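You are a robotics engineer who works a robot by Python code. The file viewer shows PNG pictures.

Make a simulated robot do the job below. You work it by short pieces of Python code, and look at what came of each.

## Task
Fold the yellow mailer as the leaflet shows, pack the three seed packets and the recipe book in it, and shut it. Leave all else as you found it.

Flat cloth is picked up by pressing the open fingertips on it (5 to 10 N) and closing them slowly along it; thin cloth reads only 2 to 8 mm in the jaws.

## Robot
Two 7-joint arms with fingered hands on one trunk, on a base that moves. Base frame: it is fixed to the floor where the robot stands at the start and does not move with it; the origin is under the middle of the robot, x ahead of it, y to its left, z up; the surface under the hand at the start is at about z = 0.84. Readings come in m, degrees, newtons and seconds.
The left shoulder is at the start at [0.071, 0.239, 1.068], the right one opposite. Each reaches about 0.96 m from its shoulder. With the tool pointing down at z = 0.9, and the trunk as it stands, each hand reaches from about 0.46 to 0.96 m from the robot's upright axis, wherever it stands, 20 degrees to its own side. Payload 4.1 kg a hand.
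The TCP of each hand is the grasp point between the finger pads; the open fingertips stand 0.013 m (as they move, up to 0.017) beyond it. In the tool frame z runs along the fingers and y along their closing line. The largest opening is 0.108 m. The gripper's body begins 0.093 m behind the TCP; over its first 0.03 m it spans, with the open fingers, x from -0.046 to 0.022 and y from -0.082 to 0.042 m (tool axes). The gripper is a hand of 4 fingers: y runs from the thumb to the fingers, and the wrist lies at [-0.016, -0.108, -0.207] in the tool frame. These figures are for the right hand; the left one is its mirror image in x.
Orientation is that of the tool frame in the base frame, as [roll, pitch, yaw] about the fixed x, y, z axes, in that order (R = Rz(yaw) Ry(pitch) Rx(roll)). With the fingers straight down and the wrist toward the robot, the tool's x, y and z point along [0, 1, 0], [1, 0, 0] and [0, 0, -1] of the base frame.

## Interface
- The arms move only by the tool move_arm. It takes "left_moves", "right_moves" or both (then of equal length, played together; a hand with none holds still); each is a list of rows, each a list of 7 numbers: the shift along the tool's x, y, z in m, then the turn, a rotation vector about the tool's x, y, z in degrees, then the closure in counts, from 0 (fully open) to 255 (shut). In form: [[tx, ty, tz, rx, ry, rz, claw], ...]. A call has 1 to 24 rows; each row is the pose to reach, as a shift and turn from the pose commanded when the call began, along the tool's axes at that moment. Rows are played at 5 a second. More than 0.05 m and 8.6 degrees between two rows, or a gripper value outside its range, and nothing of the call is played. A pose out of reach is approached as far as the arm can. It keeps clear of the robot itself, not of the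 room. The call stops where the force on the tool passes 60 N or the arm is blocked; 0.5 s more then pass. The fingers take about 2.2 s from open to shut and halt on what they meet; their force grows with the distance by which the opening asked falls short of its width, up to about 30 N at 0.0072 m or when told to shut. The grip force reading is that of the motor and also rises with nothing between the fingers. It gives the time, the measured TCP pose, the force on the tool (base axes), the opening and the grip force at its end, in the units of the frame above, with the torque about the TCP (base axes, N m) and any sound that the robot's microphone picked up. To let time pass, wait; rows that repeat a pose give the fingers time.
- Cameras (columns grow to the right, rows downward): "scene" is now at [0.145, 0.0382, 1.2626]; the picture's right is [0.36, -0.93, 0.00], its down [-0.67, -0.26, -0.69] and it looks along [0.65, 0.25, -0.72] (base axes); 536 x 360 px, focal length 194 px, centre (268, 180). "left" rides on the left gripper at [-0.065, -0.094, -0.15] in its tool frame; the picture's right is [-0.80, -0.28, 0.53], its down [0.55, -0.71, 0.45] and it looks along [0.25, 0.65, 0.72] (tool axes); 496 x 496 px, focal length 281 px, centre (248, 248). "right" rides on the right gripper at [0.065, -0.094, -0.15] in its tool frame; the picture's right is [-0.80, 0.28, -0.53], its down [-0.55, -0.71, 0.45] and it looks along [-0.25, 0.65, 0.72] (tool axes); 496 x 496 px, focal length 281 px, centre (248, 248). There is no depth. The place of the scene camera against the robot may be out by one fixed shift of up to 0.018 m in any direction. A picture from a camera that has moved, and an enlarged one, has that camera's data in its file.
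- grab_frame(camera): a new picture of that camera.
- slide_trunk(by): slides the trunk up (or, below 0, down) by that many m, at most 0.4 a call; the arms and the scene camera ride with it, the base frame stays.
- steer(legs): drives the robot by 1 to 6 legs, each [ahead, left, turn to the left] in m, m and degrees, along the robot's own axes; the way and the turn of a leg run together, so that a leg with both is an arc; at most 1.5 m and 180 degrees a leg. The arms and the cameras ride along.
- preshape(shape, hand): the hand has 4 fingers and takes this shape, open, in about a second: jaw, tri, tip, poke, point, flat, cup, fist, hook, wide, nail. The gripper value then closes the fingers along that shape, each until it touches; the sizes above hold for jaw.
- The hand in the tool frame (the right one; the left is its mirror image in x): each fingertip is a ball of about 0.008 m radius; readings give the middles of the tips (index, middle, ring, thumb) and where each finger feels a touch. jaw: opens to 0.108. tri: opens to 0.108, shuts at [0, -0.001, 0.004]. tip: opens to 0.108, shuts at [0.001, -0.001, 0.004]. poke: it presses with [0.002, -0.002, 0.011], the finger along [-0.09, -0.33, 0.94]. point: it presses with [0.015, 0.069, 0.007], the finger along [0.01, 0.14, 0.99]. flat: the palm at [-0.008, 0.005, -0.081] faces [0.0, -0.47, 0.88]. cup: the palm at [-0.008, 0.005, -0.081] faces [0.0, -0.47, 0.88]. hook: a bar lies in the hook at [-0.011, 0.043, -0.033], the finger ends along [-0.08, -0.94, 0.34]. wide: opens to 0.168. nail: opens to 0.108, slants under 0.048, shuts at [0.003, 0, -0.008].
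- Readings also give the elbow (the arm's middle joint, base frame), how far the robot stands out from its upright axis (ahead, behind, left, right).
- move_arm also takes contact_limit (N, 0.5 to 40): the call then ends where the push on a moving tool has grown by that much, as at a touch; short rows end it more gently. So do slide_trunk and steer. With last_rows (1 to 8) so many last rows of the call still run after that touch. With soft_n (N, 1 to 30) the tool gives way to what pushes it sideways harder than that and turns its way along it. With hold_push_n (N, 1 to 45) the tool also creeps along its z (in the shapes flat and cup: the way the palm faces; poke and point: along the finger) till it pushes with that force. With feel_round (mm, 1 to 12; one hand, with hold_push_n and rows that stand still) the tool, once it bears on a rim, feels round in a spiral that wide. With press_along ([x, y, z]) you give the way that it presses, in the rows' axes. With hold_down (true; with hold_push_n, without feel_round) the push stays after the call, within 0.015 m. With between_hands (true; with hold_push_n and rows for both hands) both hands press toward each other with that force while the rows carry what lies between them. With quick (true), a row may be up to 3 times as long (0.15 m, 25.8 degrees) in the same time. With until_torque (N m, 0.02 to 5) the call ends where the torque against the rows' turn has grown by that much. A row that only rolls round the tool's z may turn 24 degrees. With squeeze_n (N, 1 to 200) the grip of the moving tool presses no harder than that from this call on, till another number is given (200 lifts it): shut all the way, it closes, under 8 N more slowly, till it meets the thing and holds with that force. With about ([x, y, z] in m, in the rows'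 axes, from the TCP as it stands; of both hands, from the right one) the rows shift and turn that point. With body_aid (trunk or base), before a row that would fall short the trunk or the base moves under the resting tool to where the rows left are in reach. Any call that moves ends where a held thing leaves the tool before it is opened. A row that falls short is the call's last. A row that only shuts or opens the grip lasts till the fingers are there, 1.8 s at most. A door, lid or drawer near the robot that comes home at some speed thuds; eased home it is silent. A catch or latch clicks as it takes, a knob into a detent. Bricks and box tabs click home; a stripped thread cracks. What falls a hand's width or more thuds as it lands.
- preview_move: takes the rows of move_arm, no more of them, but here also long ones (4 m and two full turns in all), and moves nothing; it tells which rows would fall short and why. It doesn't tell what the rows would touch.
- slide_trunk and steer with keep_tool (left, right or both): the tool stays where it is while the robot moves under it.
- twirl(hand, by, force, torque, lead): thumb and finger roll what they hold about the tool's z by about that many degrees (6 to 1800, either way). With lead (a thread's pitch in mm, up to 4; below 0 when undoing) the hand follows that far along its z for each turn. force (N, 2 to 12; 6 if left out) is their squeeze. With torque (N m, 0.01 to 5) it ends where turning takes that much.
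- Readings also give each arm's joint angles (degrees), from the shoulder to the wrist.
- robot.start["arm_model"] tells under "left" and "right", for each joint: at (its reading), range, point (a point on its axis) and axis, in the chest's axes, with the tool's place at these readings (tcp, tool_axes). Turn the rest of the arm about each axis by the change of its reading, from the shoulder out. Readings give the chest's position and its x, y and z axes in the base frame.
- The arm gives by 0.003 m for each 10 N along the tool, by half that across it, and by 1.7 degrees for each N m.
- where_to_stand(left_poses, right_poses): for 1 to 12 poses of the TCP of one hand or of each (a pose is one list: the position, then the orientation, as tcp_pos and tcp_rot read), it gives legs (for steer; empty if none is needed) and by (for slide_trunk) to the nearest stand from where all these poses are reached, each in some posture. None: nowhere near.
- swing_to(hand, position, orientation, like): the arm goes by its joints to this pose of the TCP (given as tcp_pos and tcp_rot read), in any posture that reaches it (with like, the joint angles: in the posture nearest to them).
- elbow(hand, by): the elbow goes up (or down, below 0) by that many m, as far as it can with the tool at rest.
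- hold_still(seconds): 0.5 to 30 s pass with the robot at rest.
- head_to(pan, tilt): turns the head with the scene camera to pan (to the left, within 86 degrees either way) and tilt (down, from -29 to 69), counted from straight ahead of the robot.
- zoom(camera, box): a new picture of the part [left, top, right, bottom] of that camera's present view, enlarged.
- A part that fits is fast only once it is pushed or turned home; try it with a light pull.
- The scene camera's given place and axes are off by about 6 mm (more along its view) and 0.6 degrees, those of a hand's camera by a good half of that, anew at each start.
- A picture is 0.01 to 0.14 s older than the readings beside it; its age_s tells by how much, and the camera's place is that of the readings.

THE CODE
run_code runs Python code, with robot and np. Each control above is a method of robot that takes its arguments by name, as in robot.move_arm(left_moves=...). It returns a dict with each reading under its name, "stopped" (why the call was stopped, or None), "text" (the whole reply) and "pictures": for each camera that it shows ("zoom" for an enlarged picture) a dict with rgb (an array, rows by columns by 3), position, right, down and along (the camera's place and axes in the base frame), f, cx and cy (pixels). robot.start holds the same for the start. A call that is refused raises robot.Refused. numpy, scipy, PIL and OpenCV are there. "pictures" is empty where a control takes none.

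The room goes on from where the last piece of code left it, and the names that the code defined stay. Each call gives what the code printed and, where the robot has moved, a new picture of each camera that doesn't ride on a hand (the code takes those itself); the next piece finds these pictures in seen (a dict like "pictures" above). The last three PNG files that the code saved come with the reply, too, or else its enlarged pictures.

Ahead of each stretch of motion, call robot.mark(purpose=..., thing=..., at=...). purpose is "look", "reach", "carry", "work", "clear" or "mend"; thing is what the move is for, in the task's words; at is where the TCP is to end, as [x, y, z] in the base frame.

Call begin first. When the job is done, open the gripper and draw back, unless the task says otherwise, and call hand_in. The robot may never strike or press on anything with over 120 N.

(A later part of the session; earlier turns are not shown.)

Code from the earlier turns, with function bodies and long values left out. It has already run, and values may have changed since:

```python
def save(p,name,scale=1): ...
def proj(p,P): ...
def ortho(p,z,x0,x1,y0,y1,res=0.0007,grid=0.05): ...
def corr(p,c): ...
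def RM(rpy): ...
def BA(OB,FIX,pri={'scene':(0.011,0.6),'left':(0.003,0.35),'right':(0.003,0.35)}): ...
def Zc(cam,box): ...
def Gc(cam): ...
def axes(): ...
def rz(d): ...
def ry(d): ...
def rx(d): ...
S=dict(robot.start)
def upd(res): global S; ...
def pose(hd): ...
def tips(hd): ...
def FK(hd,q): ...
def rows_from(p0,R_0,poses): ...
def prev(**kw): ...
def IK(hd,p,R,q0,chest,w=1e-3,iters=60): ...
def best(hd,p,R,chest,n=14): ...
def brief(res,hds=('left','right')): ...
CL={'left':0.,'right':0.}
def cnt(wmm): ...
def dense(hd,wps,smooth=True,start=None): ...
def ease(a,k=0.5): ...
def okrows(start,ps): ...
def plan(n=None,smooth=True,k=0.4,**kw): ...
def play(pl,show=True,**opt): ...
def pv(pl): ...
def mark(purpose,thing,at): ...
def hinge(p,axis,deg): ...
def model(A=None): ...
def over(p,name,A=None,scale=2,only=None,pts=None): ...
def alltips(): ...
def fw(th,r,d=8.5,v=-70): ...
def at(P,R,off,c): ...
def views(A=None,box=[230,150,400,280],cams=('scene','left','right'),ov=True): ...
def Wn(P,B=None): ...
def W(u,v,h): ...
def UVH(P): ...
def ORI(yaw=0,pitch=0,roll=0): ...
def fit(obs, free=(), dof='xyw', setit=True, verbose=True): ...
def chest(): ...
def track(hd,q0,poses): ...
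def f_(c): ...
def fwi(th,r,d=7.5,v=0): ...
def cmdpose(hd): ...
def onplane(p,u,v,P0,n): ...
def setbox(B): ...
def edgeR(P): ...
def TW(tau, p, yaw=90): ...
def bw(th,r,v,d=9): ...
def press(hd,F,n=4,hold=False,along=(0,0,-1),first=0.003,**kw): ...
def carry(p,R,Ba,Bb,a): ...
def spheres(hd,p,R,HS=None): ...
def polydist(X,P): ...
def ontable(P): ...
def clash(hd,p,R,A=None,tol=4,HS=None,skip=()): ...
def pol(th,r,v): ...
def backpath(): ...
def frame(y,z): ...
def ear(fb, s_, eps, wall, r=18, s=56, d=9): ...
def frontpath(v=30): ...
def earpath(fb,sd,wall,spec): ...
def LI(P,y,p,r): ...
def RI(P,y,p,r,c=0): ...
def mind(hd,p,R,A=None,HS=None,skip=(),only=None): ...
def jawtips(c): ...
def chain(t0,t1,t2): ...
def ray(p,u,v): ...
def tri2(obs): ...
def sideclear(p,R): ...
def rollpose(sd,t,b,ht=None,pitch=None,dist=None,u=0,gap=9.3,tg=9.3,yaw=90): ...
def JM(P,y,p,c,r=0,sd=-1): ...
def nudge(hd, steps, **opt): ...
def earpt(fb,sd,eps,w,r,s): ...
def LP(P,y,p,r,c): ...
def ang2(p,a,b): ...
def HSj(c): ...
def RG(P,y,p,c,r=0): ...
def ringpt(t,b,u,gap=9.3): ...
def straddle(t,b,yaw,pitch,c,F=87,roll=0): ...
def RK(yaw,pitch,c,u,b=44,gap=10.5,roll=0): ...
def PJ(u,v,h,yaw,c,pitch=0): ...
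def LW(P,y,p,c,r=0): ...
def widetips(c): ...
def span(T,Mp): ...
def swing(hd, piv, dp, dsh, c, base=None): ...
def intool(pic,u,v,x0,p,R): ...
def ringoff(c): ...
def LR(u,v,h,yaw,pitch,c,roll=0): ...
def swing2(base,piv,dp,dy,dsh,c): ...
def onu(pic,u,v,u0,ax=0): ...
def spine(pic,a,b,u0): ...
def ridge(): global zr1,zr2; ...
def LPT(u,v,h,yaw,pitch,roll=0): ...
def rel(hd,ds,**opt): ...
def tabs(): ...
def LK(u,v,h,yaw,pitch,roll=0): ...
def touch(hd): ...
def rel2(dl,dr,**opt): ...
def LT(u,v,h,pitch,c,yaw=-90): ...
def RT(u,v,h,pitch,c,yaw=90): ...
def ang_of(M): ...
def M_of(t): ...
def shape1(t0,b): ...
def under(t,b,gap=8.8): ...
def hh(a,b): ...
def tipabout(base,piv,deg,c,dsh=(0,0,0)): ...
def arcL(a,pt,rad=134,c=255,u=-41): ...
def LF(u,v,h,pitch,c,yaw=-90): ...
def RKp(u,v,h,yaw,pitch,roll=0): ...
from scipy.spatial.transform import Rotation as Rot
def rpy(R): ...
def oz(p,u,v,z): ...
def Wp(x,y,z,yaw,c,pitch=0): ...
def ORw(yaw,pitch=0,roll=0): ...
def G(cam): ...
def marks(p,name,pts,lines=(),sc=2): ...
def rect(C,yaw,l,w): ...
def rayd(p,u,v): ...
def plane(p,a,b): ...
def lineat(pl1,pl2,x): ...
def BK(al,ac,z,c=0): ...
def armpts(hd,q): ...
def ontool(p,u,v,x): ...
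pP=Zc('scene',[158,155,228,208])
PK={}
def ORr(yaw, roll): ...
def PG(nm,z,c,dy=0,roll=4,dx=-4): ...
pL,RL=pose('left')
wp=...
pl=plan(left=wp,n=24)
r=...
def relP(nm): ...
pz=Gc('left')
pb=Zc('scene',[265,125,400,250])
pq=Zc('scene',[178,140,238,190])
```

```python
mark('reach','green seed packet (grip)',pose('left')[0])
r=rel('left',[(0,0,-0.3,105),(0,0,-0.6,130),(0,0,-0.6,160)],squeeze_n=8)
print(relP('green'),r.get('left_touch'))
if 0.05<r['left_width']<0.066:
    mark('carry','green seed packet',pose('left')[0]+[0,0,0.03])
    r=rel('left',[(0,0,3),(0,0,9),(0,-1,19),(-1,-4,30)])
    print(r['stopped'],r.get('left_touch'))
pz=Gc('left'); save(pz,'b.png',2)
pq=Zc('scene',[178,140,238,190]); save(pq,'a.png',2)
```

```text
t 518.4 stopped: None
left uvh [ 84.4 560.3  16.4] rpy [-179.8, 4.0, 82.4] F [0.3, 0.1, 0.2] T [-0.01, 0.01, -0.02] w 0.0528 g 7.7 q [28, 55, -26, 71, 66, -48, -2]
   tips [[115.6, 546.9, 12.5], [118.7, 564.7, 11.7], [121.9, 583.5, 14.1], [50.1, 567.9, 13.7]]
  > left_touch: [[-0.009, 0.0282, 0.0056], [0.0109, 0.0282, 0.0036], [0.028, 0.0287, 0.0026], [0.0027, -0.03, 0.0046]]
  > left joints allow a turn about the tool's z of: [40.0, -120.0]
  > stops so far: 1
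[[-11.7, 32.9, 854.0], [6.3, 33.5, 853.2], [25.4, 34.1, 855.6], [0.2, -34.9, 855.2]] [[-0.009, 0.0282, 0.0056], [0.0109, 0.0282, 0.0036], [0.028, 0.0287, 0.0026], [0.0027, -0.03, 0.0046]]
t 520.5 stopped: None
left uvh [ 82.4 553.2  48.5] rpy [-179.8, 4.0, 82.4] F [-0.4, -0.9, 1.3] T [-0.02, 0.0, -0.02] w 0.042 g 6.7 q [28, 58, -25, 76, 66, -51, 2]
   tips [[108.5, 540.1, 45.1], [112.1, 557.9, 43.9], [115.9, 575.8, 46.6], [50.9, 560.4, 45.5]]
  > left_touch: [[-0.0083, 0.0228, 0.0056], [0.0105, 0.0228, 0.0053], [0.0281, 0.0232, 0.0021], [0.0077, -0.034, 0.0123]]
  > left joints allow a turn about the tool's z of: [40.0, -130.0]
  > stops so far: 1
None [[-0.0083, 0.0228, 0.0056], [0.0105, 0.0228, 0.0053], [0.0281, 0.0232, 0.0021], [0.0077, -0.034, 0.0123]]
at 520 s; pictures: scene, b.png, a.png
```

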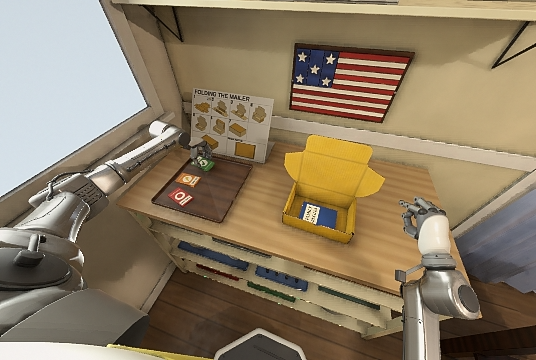

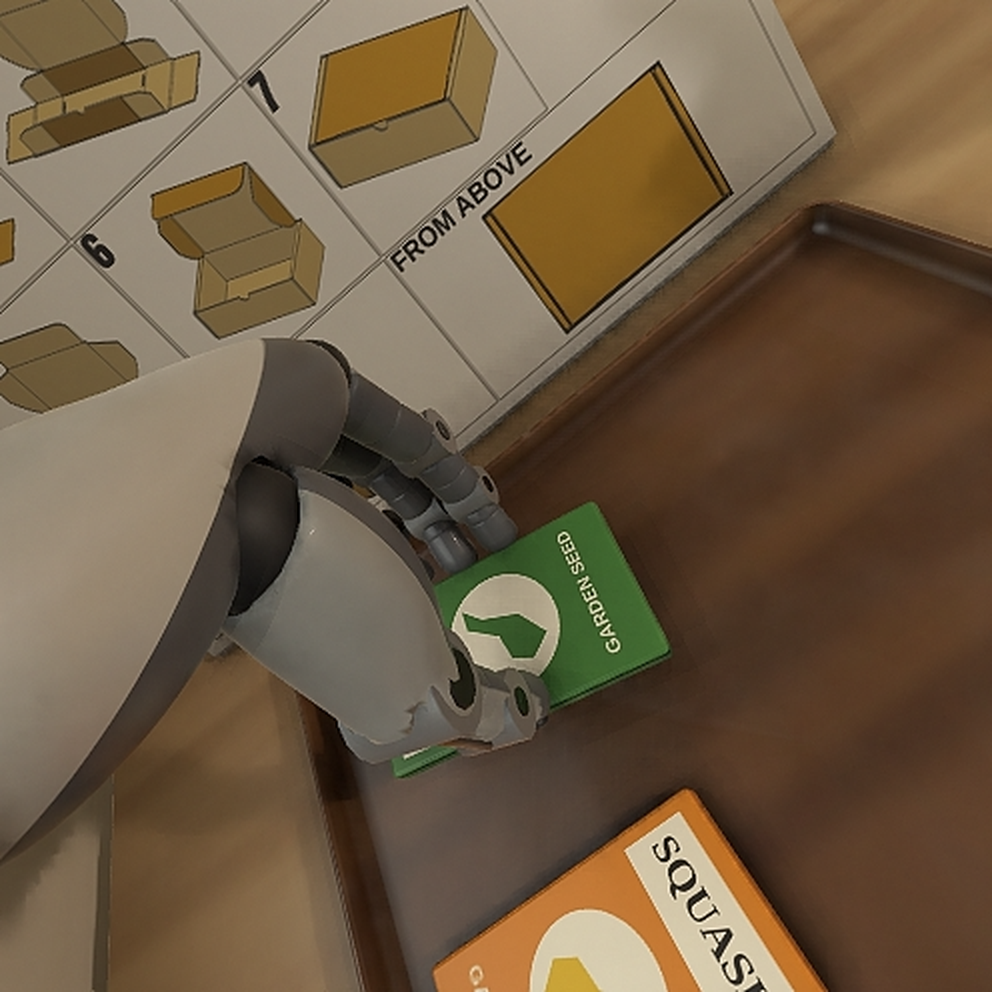

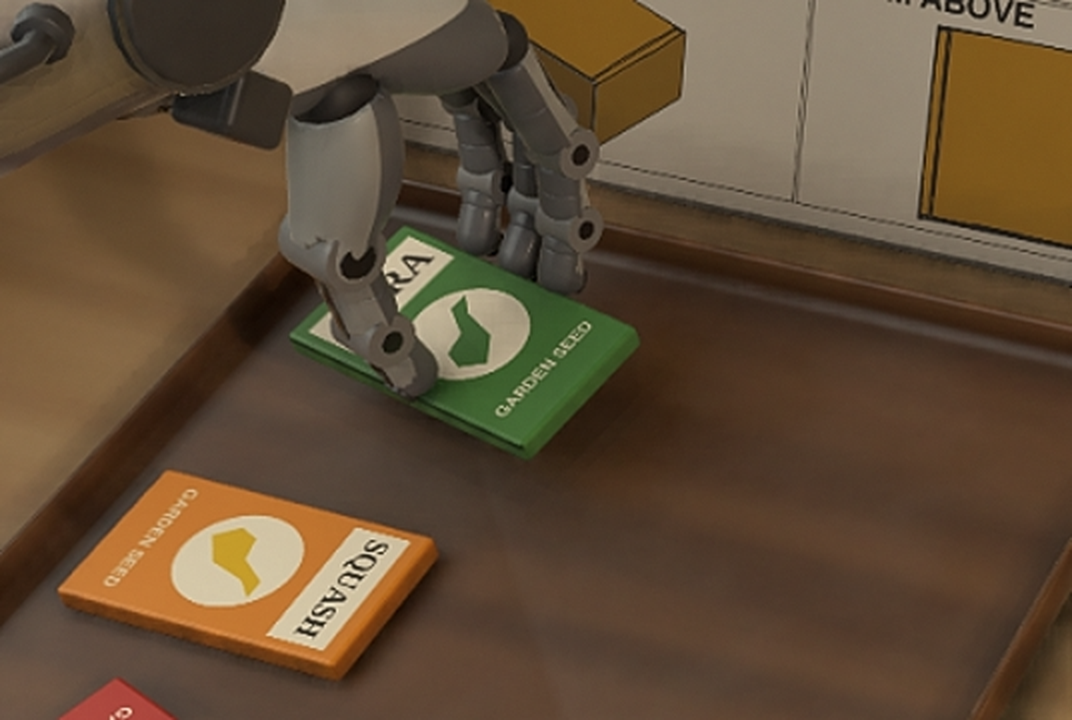

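```python
pq2=Zc('scene',[192,158,212,173]); save(pq2,'a.png',2)
pz2=Zc('left',[190,300,310,400]); save(pz2,'b.png',2)
pL,RL=pose('left')
for nm,a_,b_ in (('farR',(636,329),(594,502)),('nearR',(526,445),(669,654)),('nearL',(290,333),(392,763))):
    c_=tri2([(pq,*a_),(pz,*b_)]); print(nm,np.round(c_,4),np.round(RL.T@(c_-pL)*1000,1))
print(S['left_fingertips'])
```

```text
farR [0.7134 0.7742 0.877 ] [-39.   24.1  15.7]
nearR [0.6581 0.784  0.8691] [-36.  -32.   23.5]
nearL [0.6831 0.8905 0.864 ] [ 73.  -21.3  21.1]
[[-0.0092, 0.0277, 0.004], [0.0089, 0.0289, 0.0039], [0.0269, 0.0302, -0.0001], [0.0032, -0.0321, 0.0029]]
at 520 s; pictures: a.png, b.png
```

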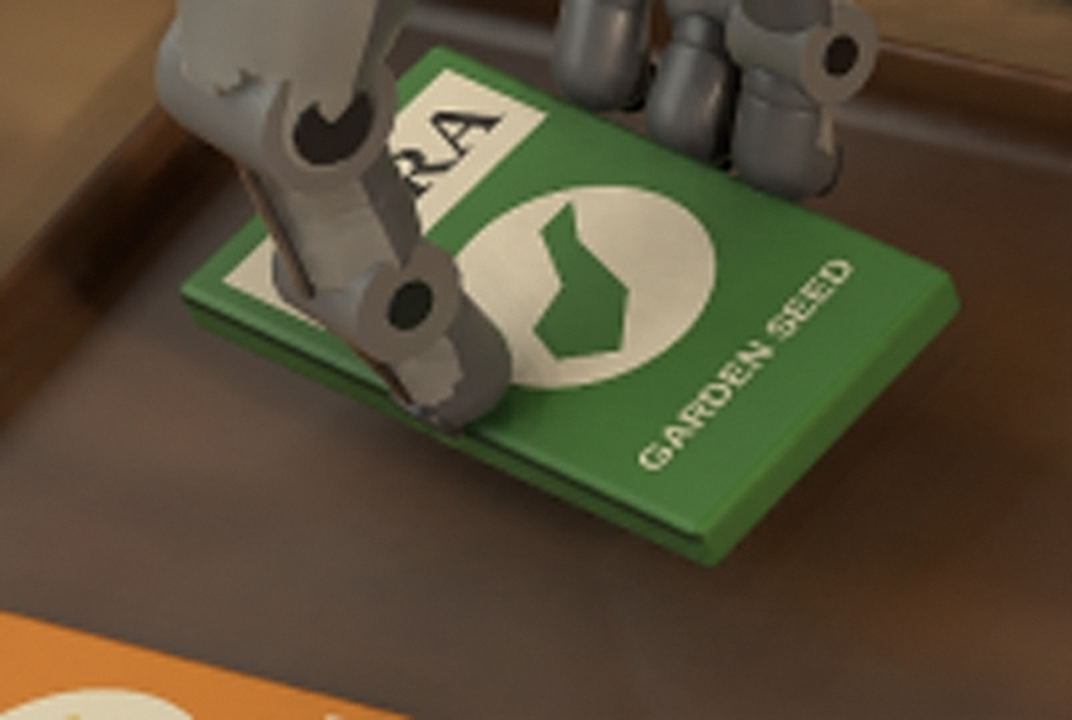

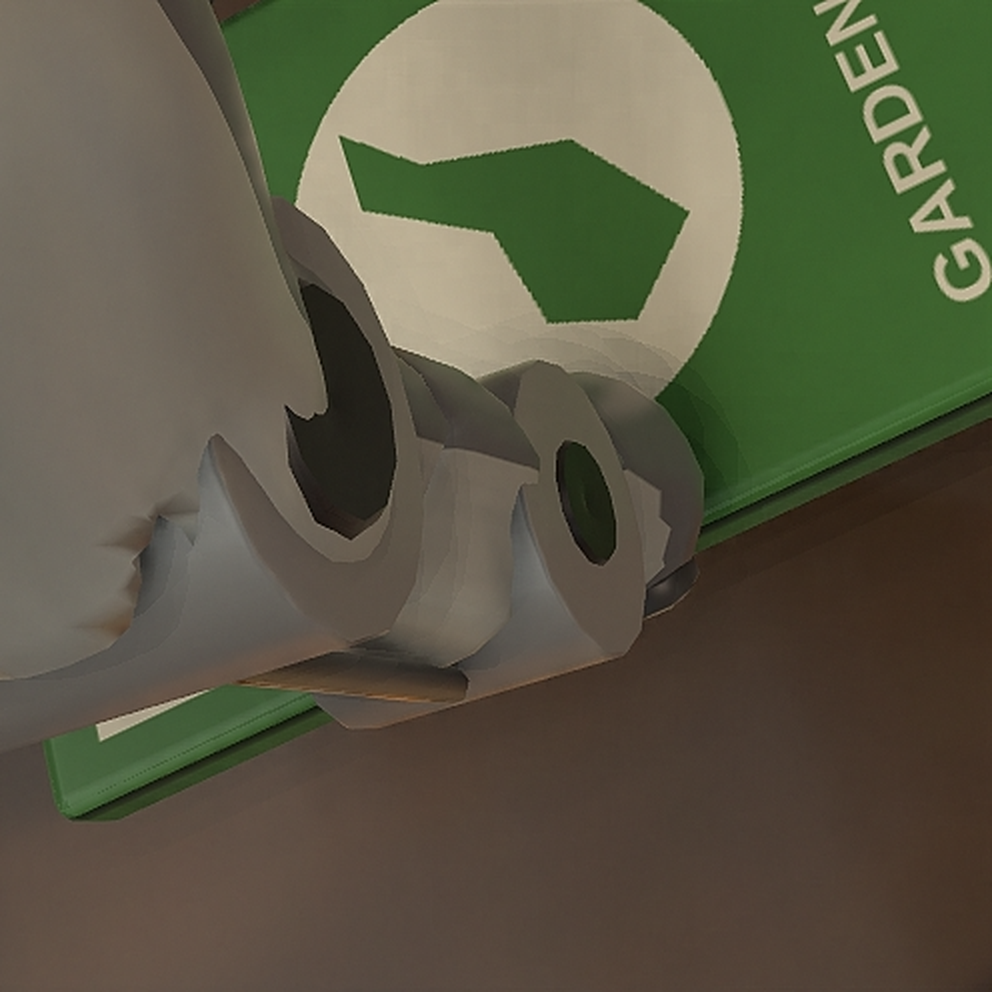

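```python
cL=CL['left']; w0=S['left_width']; t0=np.array(S['left_touch'][3])
RP=ORr(0,4)
mark('carry','green seed packet',W(-2,-4,28))
wp=[(W(55,470,52),ORr(-5,4),cL),(W(10,290,55),ORr(-1,4),cL)]
r=play(plan(left=wp,n=11))
print(r['left_width'],r['left_grasp_force'],r.get('left_touch'))
pz=Gc('left'); save(pz,'b.png',2)
```

```text
t 523.8 stopped: None
left uvh [ 10.  290.5  53.1] rpy [179.9, 4.1, 88.8] F [0.5, 0.1, -1.0] T [-0.01, -0.01, -0.04] w 0.0419 g 7.9 q [20, 43, -32, 112, 24, -72, 47]
   tips [[37.5, 280.5, 49.8], [39.1, 298.5, 48.6], [39.5, 315.4, 49.8], [-22.0, 294.2, 49.9]]
  > left_touch: [[-0.0081, 0.0216, 0.0057], [0.0104, 0.0229, 0.0052], [0.028, 0.0238, 0.003], [0.0089, -0.0336, 0.0115]]
  > left joints allow a turn about the tool's z of: [220.0, -70.0]
  > stops so far: 1
0.0419 7.9 [[-0.0081, 0.0216, 0.0057], [0.0104, 0.0229, 0.0052], [0.028, 0.0238, 0.003], [0.0089, -0.0336, 0.0115]]
at 524 s; pictures: scene, b.png
```

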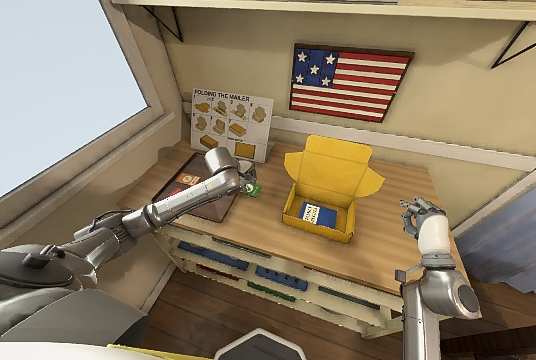

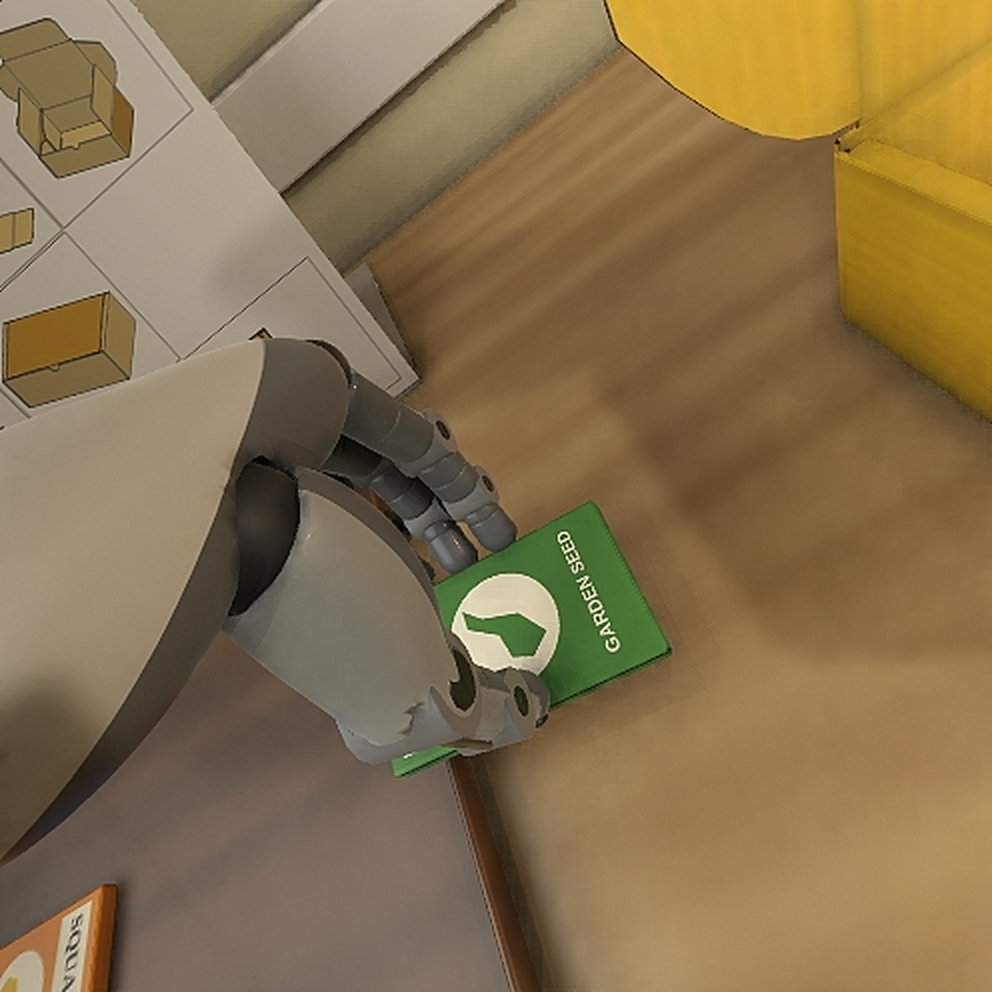

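```python
def ORb(yaw,pitch,roll): return ORI(yaw,pitch)@Rot.from_rotvec([0,-np.radians(roll),0]).as_matrix()
wp=[(W(2,225,95),ORb(0,-1,4),cL),(W(-2,130,120),ORb(0,-3,4),cL),(W(-1,25,108),ORb(0,-5,4),cL),(W(0,-5,70),ORb(0,-6,4),cL),(W(0,-5,38),ORb(0,-6,4),cL)]
pl=plan(left=wp,n=16)
print([np.round(UVH(p_)).tolist() for p_,_,_ in pl['left']])
r=play(pl)
if not r['stopped']:
    r=rel('left',[(0,0,-4),(0,0,-8),(0,0,-11),(0,0,-14)],contact_limit=2)
print(r['left_width'],r['left_grasp_force'],r.get('left_touch'))
pz=Gc('left'); save(pz,'b.png',2)
```

```text
[[8.0, 279.0, 63.0], [6.0, 264.0, 73.0], [4.0, 247.0, 84.0], [2.0, 227.0, 94.0], [1.0, 205.0, 103.0], [-1.0, 180.0, 112.0], [-2.0, 153.0, 118.0], [-2.0, 125.0, 120.0], [-2.0, 96.0, 119.0], [-2.0, 67.0, 116.0], [-1.0, 41.0, 112.0], [-1.0, 21.0, 106.0], [-0.0, 3.0, 90.0], [-0.0, -5.0, 71.0], [0.0, -5.0, 54.0], [0.0, -5.0, 38.0]]
t 528.0 stopped: None
left uvh [-2.6 -4.7 38.1] rpy [-173.9, 3.9, 90.5] F [-0.3, 0.8, 0.4] T [0.02, -0.02, -0.03] w 0.0419 g 7.8 q [38, 14, -53, 98, 12, -89, 66]
   tips [[25.1, -12.6, 32.2], [25.6, 5.4, 30.6], [25.9, 20.8, 31.8], [-34.8, -1.8, 38.4]]
  > left_touch: [[-0.0079, 0.0232, 0.0059], [0.0096, 0.0229, 0.0058], [0.0279, 0.0231, 0.0029], [0.0095, -0.0343, 0.0113]]
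  > left joints allow a turn about the tool's z of: [160.0, -50.0]
  > stops so far: 1
t 529.3 stopped: stopped in row 4 (left hand): the force on the tool changed by as much as was asked; the commanded pose now lies on the row's line, as far along as the tool got
left uvh [-0.4 -3.8 28.3] rpy [-173.9, 3.9, 90.5] F [0.1, 0.0, -1.4] T [0.0, -0.02, 0.03] w 0.0419 g 7.6 q [37, 13, -53, 97, 12, -88, 66]
   tips [[27.3, -11.6, 22.4], [27.8, 6.4, 20.8], [28.1, 21.8, 22.0], [-32.6, -0.8, 28.6]]
  > left_touch: [[-0.0084, 0.023, 0.0059], [0.0096, 0.0227, 0.0046], [0.0281, 0.0239, 0.0027], [0.008, -0.0343, 0.0122]]
  > left joints allow a turn about the tool's z of: [160.0, -50.0]
  > stops so far: 1
  > stopped in row 4 (left hand): the force on the tool changed by as much as was asked; the commanded pose now lies on the row's line, as far along as the tool got
0.0419 7.6 [[-0.0084, 0.023, 0.0059], [0.0096, 0.0227, 0.0046], [0.0281, 0.0239, 0.0027], [0.008, -0.0343, 0.0122]]
at 529 s; pictures: scene, b.png
```

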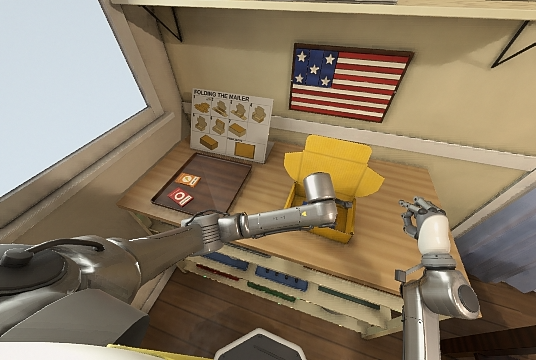

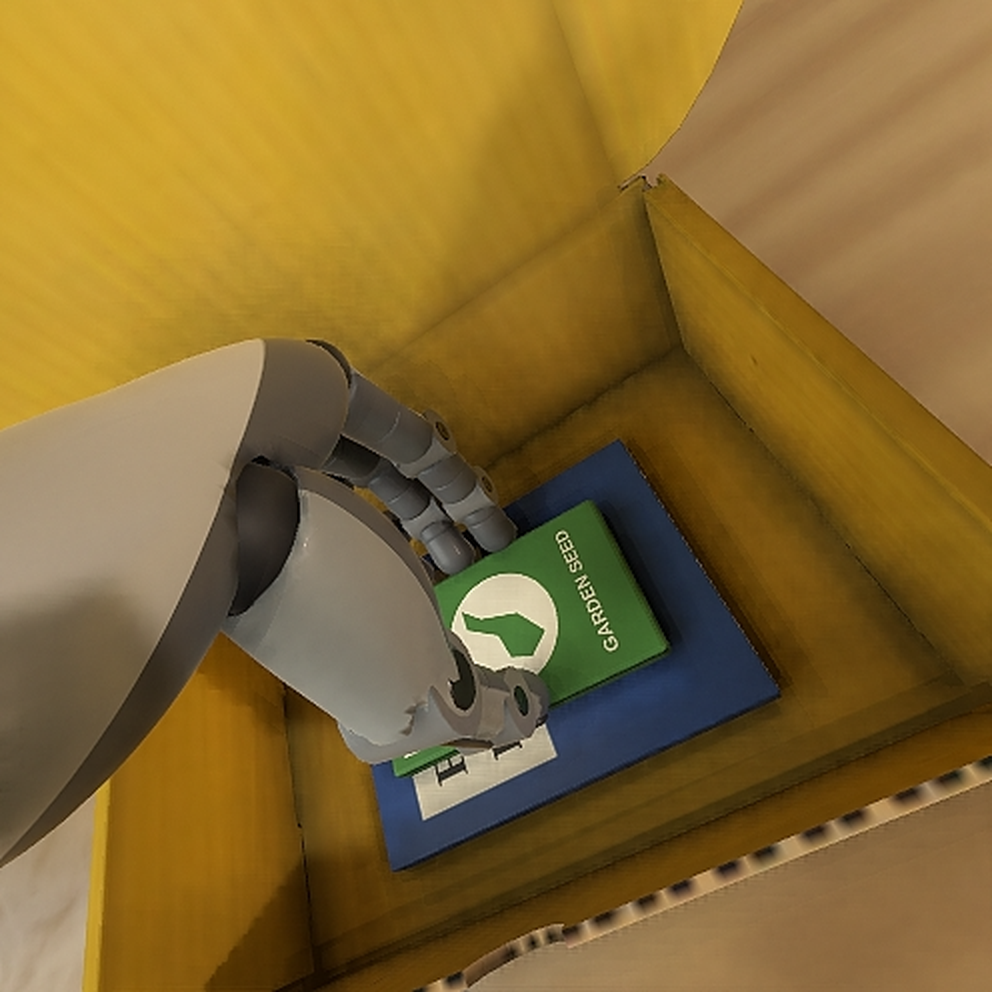

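```python
def PG(nm,z,c,dy=0,roll=4,dx=-4,pitch=0.8):
    C,yw=PK[nm]; R_=ORw(yw,pitch)@Rot.from_rotvec([0,-np.radians(roll),0]).as_matrix(); R0=ORw(yw)
    P=C+R0[:,0]*dx/1000+R0[:,1]*dy/1000
    return (np.array([P[0],P[1],z]),R_,c)
def release_and_go(nm,dy,thing_prev,thing):
    mark('clear',thing_prev,W(-3,0,100))
    r=rel('left',[(0,0,0.5,135),(0,0,1.5,110)])
    print(r['left_width'],r.get('left_touch'))
    pL,RL=pose('left')
    wp=[(pL+[0,0,0.03],RL,95),(W(-4,25,108),ORb(0,-4,4),88),(W(-8,150,122),ORb(0,-2,4),86),
        (0.5*(W(-8,150,122)+PG(nm,0.93,86)[0])+[0,0,0.005],PG(nm,0.93,86,pitch=0)[1],86),PG(nm,0.897,86,dy),PG(nm,0.867,86,dy)]
    pl=plan(left=wp,n=22)
    mark('reach',thing,PG(nm,0.857,86,dy)[0])
    r=play(pl)
    if not r['stopped']:
        r=play(plan(left=[PG(nm,0.8525,86,dy)],n=4),contact_limit=2.5)
    print(relP(nm),r.get('left_touch'))
    return r
r=release_and_go('orange',2.5,'green seed packet','orange seed packet')
pz=Gc('left'); save(pz,'b.png',2)
pb=Zc('scene',[265,125,400,250]); save(pb,'c.png',2)
pq=Zc('scene',[160,155,220,205]); save(pq,'a.png',2)
```

```text
t 531.0 stopped: None
left uvh [-1.9 -5.1 31.2] rpy [-173.9, 3.9, 90.5] F [0.5, -0.8, -0.8] T [-0.01, 0.03, -0.02] w 0.0619 g 0.0 q [37, 13, -53, 97, 12, -88, 66]
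   tips [[35.7, -14.1, 22.4], [36.3, 4.9, 22.4], [36.5, 22.9, 24.4], [-41.3, -1.0, 31.7]]
  > left joints allow a turn about the tool's z of: [160.0, -50.0]
  > stops so far: 1
0.0619 None
t 536.0 stopped: None
left uvh [-14.2 580.1  25.8] rpy [179.3, 4.1, 92.2] F [0.8, -0.3, -0.3] T [0.02, 0.01, 0.04] w 0.073 g 0.0 q [7, 58, -12, 92, 53, -51, 16]
   tips [[29.3, 573.1, 21.8], [28.2, 591.5, 21.4], [28.7, 609.7, 23.2], [-58.9, 582.7, 22.1]]
  > left joints allow a turn about the tool's z of: [90.0, -160.0]
  > stops so far: 1
t 537.4 stopped: stopped in row 4 (left hand): the force on the tool changed by as much as was asked; the commanded pose now lies on the row's line, as far along as the tool got
left uvh [-12.8 580.7  16. ] rpy [179.2, 4.1, 92.2] F [0.6, 0.0, 0.6] T [0.02, -0.04, 0.02] w 0.0732 g 0.1 q [8, 57, -12, 91, 52, -50, 16]
   tips [[30.7, 573.7, 12.1], [30.6, 591.8, 12.1], [30.1, 610.3, 13.5], [-57.5, 583.3, 12.3]]
  > left_touch: [-, [0.0134, 0.0429, 0.0133], -, -]
  > left joints allow a turn about the tool's z of: [90.0, -160.0]
  > stops so far: 1
  > stopped in row 4 (left hand): the force on the tool changed by as much as was asked; the commanded pose now lies on the row's line, as far along as the tool got
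[[-11.4, 47.5, 853.6], [6.6, 48.0, 853.6], [25.2, 48.2, 855.0], [1.5, -40.4, 853.8]] [None, [0.0134, 0.0429, 0.0133], None, None]
at 537 s; pictures: scene, b.png, c.png, a.png
```

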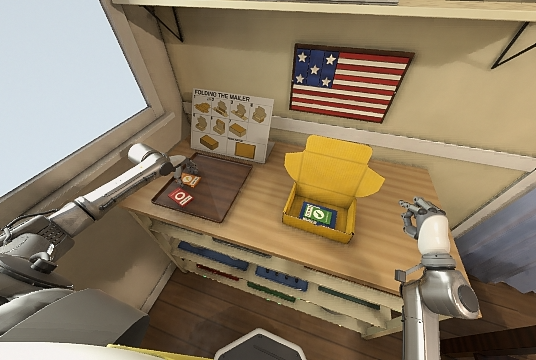

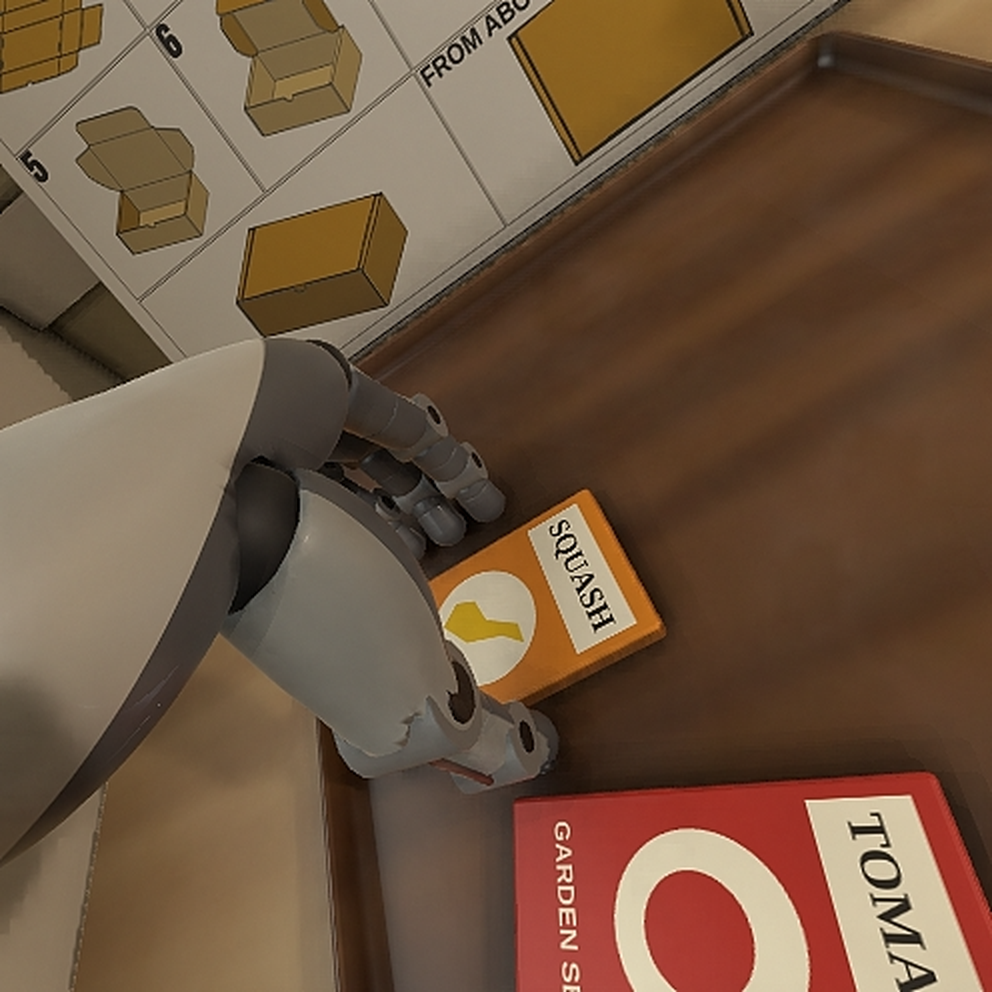

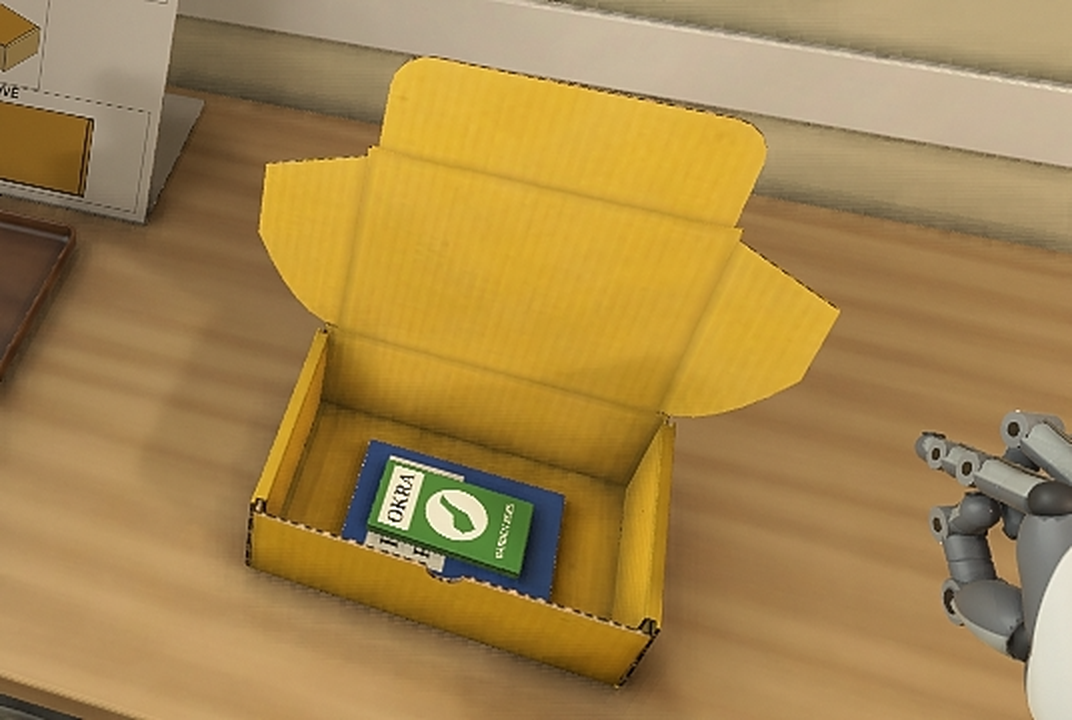

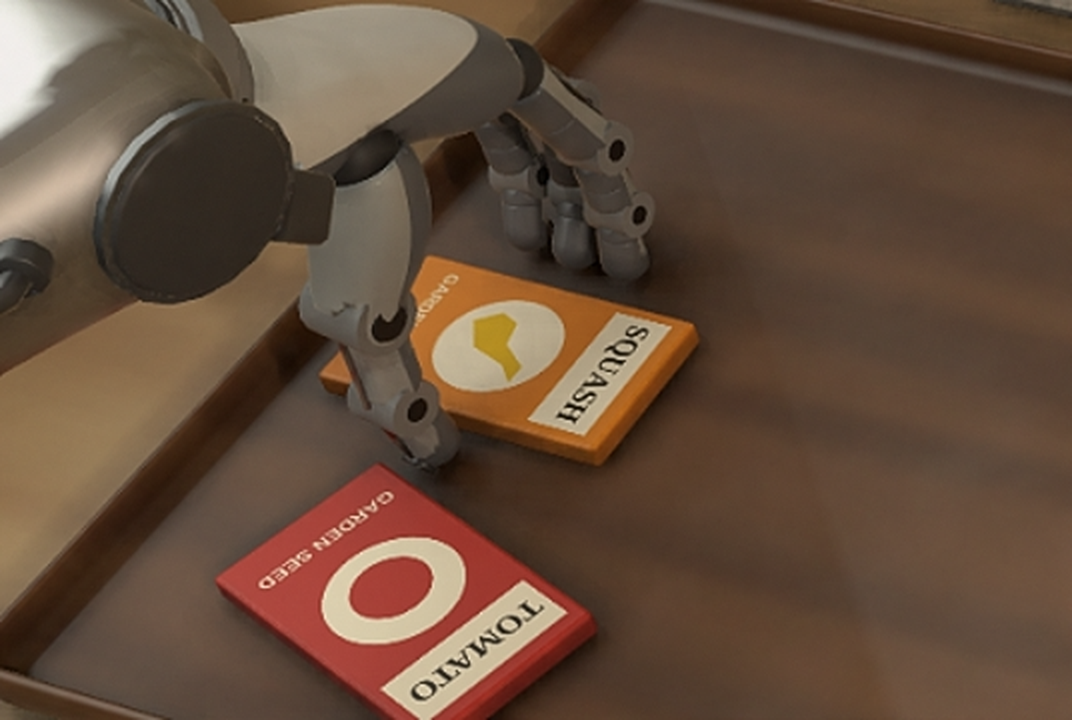

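```python
def grip_lift(nm,thing,du):
    mark('reach',thing+' (grip)',pose('left')[0])
    r=rel('left',[(du/2,0,-0.3,107),(du,0,-0.7,130),(du,0,-0.9,160)],squeeze_n=7)
    print(relP(nm),r.get('left_touch'))
    if 0.04<r['left_width']<0.066:
        mark('carry',thing,W(0,-5,36))
        r=rel('left',[(0,0,3),(0,0,9),(0,-1,19),(0,-6,32)])
        print(r['stopped'],r['left_width'],r.get('left_touch'))
    return r
r=grip_lift('orange','orange seed packet',-3)
pz=Gc('left'); save(pz,'b.png',2)
pq=Zc('scene',[160,155,220,205]); save(pq,'a.png',2)
```

```text
t 538.6 stopped: None
left uvh [-15.8 582.4  15.3] rpy [179.2, 4.1, 92.2] F [-1.2, -0.3, 2.1] T [0.01, -0.03, 0.03] w 0.0549 g 7.7 q [7, 58, -12, 92, 52, -50, 16]
   tips [[18.6, 575.4, 11.3], [19.4, 593.1, 10.9], [16.6, 611.6, 14.4], [-52.9, 584.6, 11.3]]
  > left_touch: [[-0.0096, 0.0282, 0.0049], [0.0128, 0.0311, 0.0098], [0.0282, 0.0286, 0.0034], [0.0026, -0.0304, 0.0051]]
  > left joints allow a turn about the tool's z of: [90.0, -160.0]
  > stops so far: 1
[[-9.2, 35.4, 852.8], [8.4, 36.9, 852.4], [27.0, 34.7, 855.9], [2.6, -35.7, 852.8]] [[-0.0096, 0.0282, 0.0049], [0.0128, 0.0311, 0.0098], [0.0282, 0.0286, 0.0034], [0.0026, -0.0304, 0.0051]]
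t 540.7 stopped: None
left uvh [-16.1 573.1  47.1] rpy [179.3, 4.1, 92.1] F [-0.4, -0.9, 0.3] T [-0.01, 0.01, 0.01] w 0.0531 g 6.8 q [7, 60, -10, 96, 52, -53, 19]
   tips [[18.0, 566.4, 43.6], [17.4, 583.4, 43.8], [16.3, 600.8, 45.1], [-52.3, 574.4, 43.3]]
  > left_touch: [[-0.0084, 0.0282, 0.0047], [0.0099, 0.0277, 0.0041], [0.0278, 0.0286, 0.0036], [0.002, -0.0303, 0.0038]]
  > left joints allow a turn about the tool's z of: [100.0, -110.0]
  > stops so far: 1
None 0.0531 [[-0.0084, 0.0282, 0.0047], [0.0099, 0.0277, 0.0041], [0.0278, 0.0286, 0.0036], [0.002, -0.0303, 0.0038]]
at 541 s; pictures: scene, b.png, a.png
```

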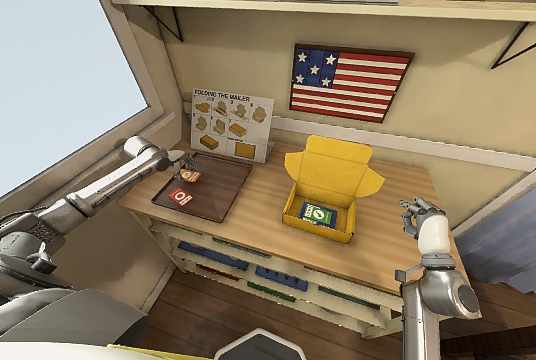

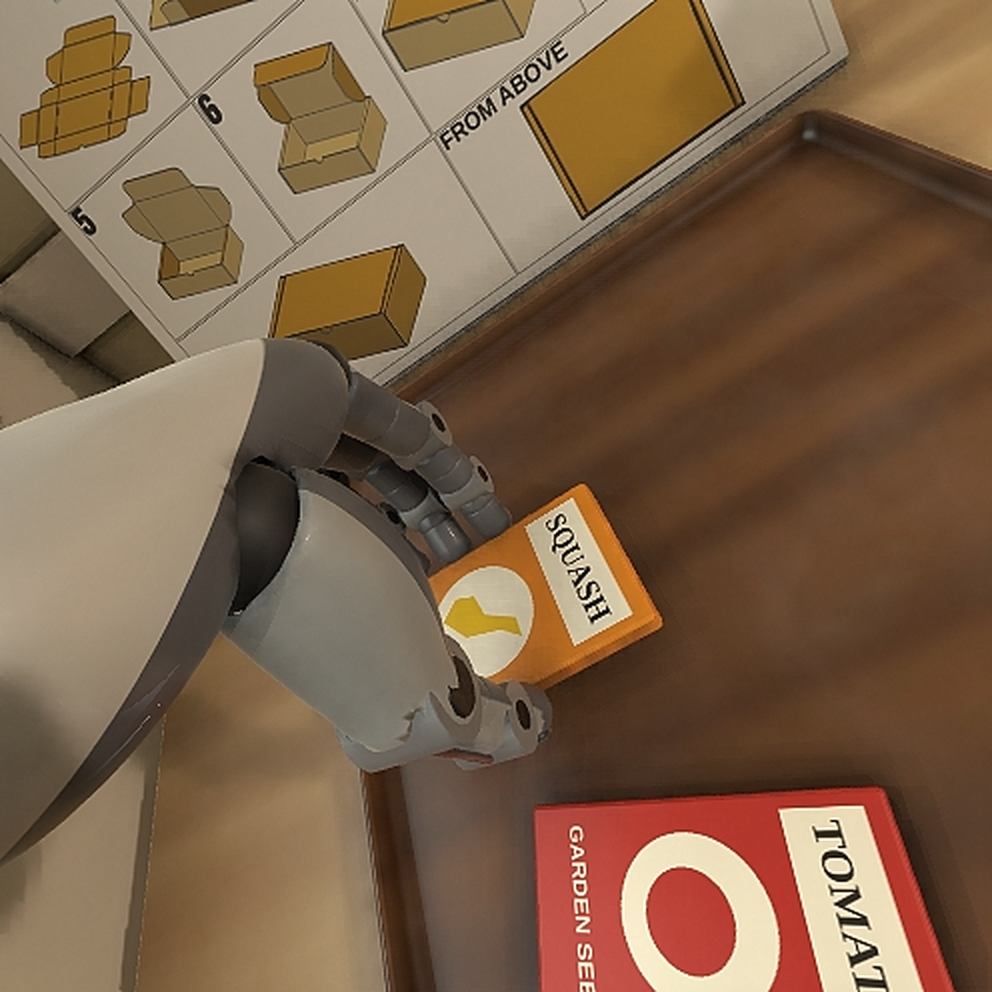

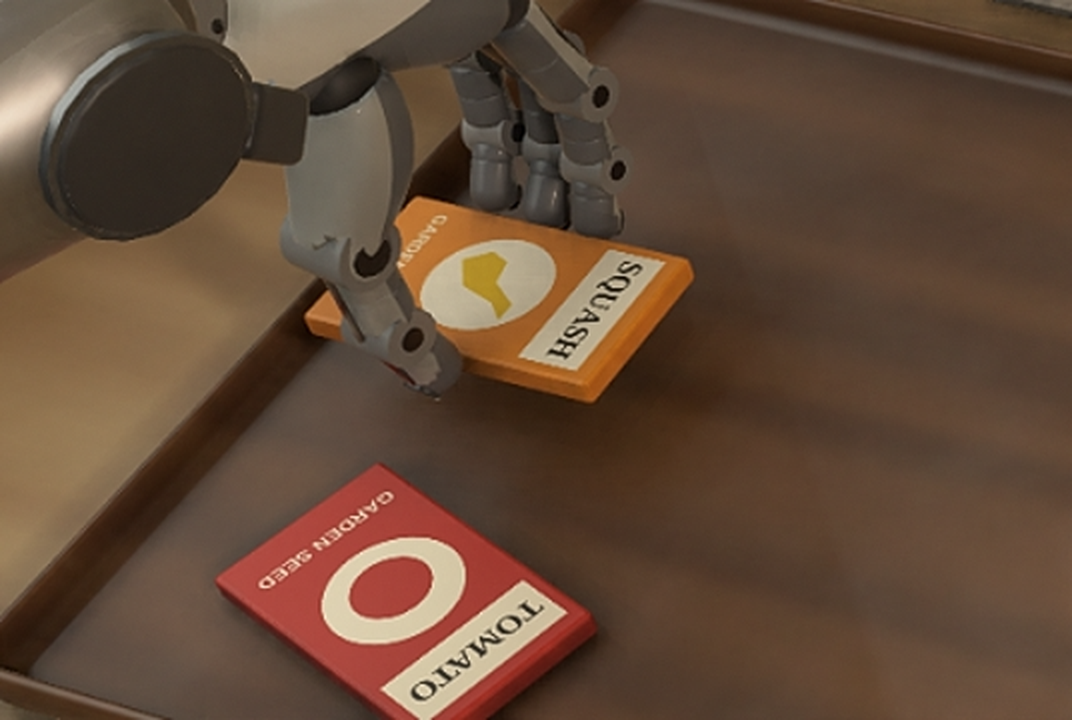

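```python
def carry_in(h_end,pitch=0.8,u_=-4):
    cL=CL['left']; pL,RL=pose('left'); u0,v0,h0=UVH(pL)
    yw=np.degrees(np.arctan2(RL[1,1],RL[0,1]))
    wp=[(W(0.8*u0,v0-110,85),ORb(0.7*yw,pitch,4),cL),(W(0.3*u0-4,260,118),ORb(0.3*yw,pitch,4),cL),(W(-4,120,120),ORb(0,pitch,4),cL),(W(u_,22,108),ORb(0,pitch,4),cL),(W(u_,-4,75),ORb(0,pitch,4),cL),(W(u_,-4,h_end+9),ORb(0,pitch,4),cL)]
    pl=plan(left=wp,n=23)
    r=play(pl)
    if not r['stopped']:
        r=rel('left',[(0,0,-4),(0,0,-7),(0,0,-10),(0,0,-12)],contact_limit=2)
    print(r['left_width'],r['left_grasp_force'],r.get('left_touch'))
    return r
r=carry_in(32)
pz=Gc('left'); save(pz,'b.png',2)
```

```text
t 546.5 stopped: None
left uvh [-4.6 -4.2 39. ] rpy [179.2, 3.8, 90.1] F [0.5, -0.3, -0.4] T [-0.01, -0.01, 0.0] w 0.0531 g 7.1 q [34, 13, -54, 100, 2, -87, 66]
   tips [[27.8, -13.4, 35.8], [29.3, 4.9, 35.8], [28.7, 23.4, 37.5], [-40.6, -1.6, 35.1]]
  > left_touch: [[-0.0089, 0.0283, 0.0053], [0.0095, 0.027, 0.0056], [0.0284, 0.0275, 0.0046], [0.003, -0.0309, 0.0038]]
  > left joints allow a turn about the tool's z of: [240.0, -60.0]
  > stops so far: 1
t 547.6 stopped: stopped in row 3 (left hand): the force on the tool changed by as much as was asked; the commanded pose now lies on the row's line, as far along as the tool got
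left uvh [-5.  -4.5 39.2] rpy [178.9, 3.8, 90.0] F [-0.8, 0.9, 5.5] T [0.03, -0.14, -0.01] w 0.0506 g 5.3 q [34, 13, -54, 100, 2, -86, 66]
   tips [[25.3, -13.9, 36.6], [28.9, 4.5, 36.1], [26.8, 21.8, 37.6], [-37.2, -2.0, 35.7]]
  > left_touch: [[-0.0099, 0.0293, 0.0096], [0.0101, 0.0313, 0.008], -, [0.0028, -0.0264, 0.0044]]
  > left joints allow a turn about the tool's z of: [240.0, -60.0]
  > stops so far: 1
  > stopped in row 3 (left hand): the force on the tool changed by as much as was asked; the commanded pose now lies on the row's line, as far along as the tool got
0.0506 5.3 [[-0.0099, 0.0293, 0.0096], [0.0101, 0.0313, 0.008], None, [0.0028, -0.0264, 0.0044]]
at 548 s; pictures: scene, b.png
```

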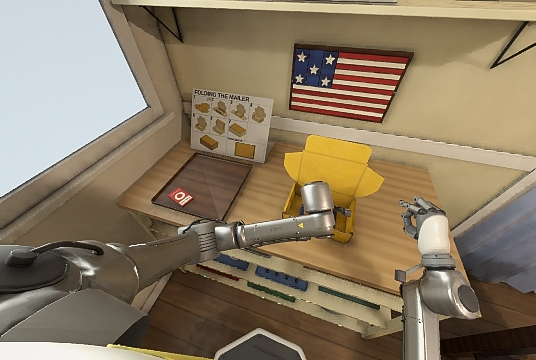

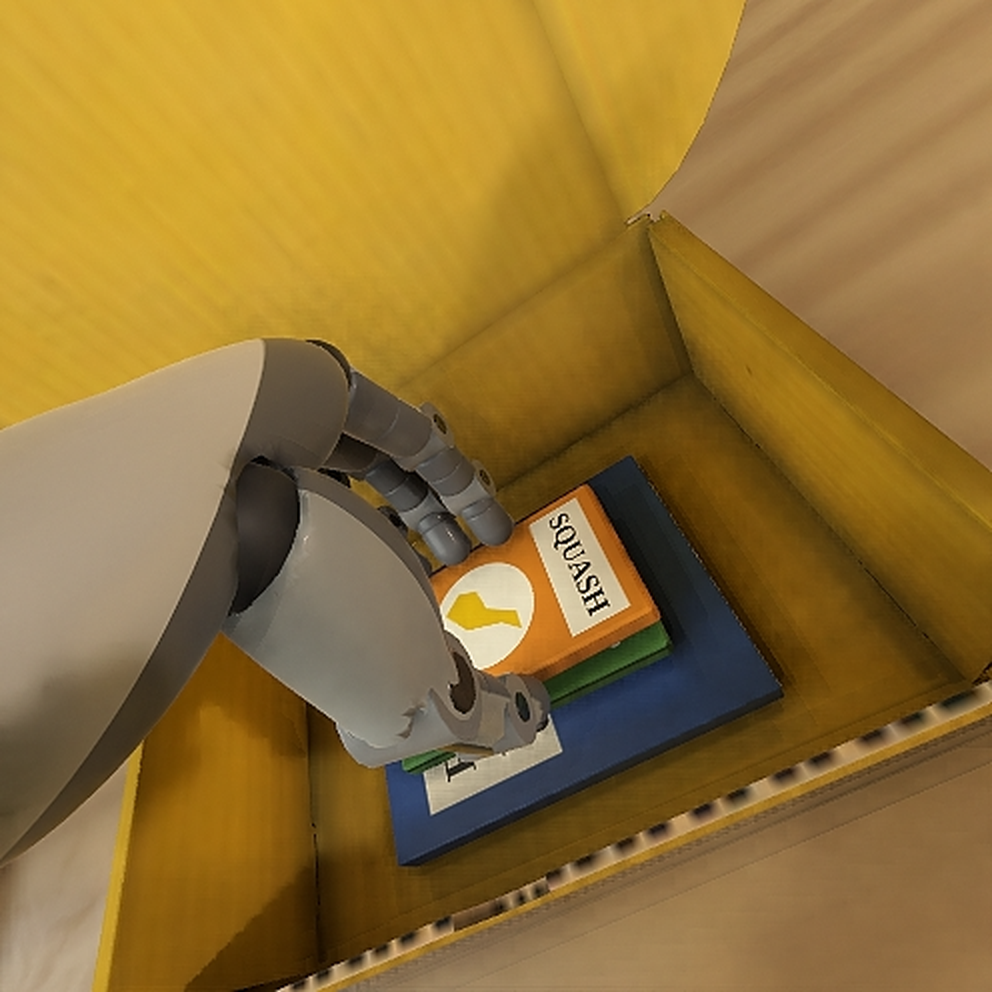

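```python
def PG(nm,z,c,dy=0,roll=4,dx=-4,pitch=0.4):
    C,yw=PK[nm]; R_=ORw(yw,pitch)@Rot.from_rotvec([0,-np.radians(roll),0]).as_matrix(); R0=ORw(yw)
    P=C+R0[:,0]*dx/1000+R0[:,1]*dy/1000
    return (np.array([P[0],P[1],z]),R_,c)
r=release_and_go('red',2.5,'orange seed packet','red seed packet')
pz=Gc('left'); save(pz,'b.png',2)
pb=Zc('scene',[265,125,400,250]); save(pb,'c.png',2)
pq=Zc('scene',[145,165,215,220]); save(pq,'a.png',2)
```

```text
t 549.5 stopped: None
left uvh [-3.5 -3.7 36.2] rpy [179.0, 3.7, 90.0] F [-0.7, -0.4, 0.8] T [0.01, -0.04, 0.0] w 0.0538 g 0.0 q [34, 13, -54, 100, 2, -86, 66]
   tips [[30.4, -12.2, 33.9], [32.7, 5.9, 32.6], [31.3, 24.2, 33.5], [-38.5, -1.7, 32.2]]
  > left_touch: [[-0.0082, 0.0315, 0.0108], -, -, -]
  > left joints allow a turn about the tool's z of: [240.0, -60.0]
  > stops so far: 1
0.0538 [[-0.0082, 0.0315, 0.0108], None, None, None]
t 554.6 stopped: None
left uvh [-111.   547.5   25.4] rpy [179.8, 4.0, 74.2] F [-0.3, 0.4, 0.0] T [-0.02, 0.02, -0.03] w 0.0721 g 0.0 q [-8, 61, -2, 106, 66, -51, -3]
   tips [[-72.3, 526.6, 22.5], [-67.5, 545.0, 21.0], [-61.6, 561.7, 21.9], [-152.6, 564.2, 21.4]]
  > left joints allow a turn about the tool's z of: [180.0, -110.0]
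  > stops so far: 1
t 556.1 stopped: stopped in row 4 (left hand): the force on the tool changed by as much as was asked; the commanded pose now lies on the row's line, as far along as the tool got
left uvh [-109.9  548.9   16.2] rpy [179.5, 4.0, 74.3] F [0.5, -0.2, 0.6] T [0.02, -0.01, 0.01] w 0.0726 g 0.1 q [-8, 61, -3, 105, 65, -50, -4]
   tips [[-71.1, 528.1, 13.5], [-66.3, 546.5, 12.0], [-60.5, 563.2, 12.9], [-151.5, 565.5, 12.0]]
  > left joints allow a turn about the tool's z of: [180.0, -240.0]
  > stops so far: 1
  > stopped in row 4 (left hand): the force on the tool changed by as much as was asked; the commanded pose now lies on the row's line, as far along as the tool got
[[-11.8, 45.0, 855.0], [7.2, 44.7, 853.5], [24.8, 45.8, 854.4], [2.6, -42.4, 853.5]] None
at 556 s; pictures: scene, b.png, c.png, a.png
```

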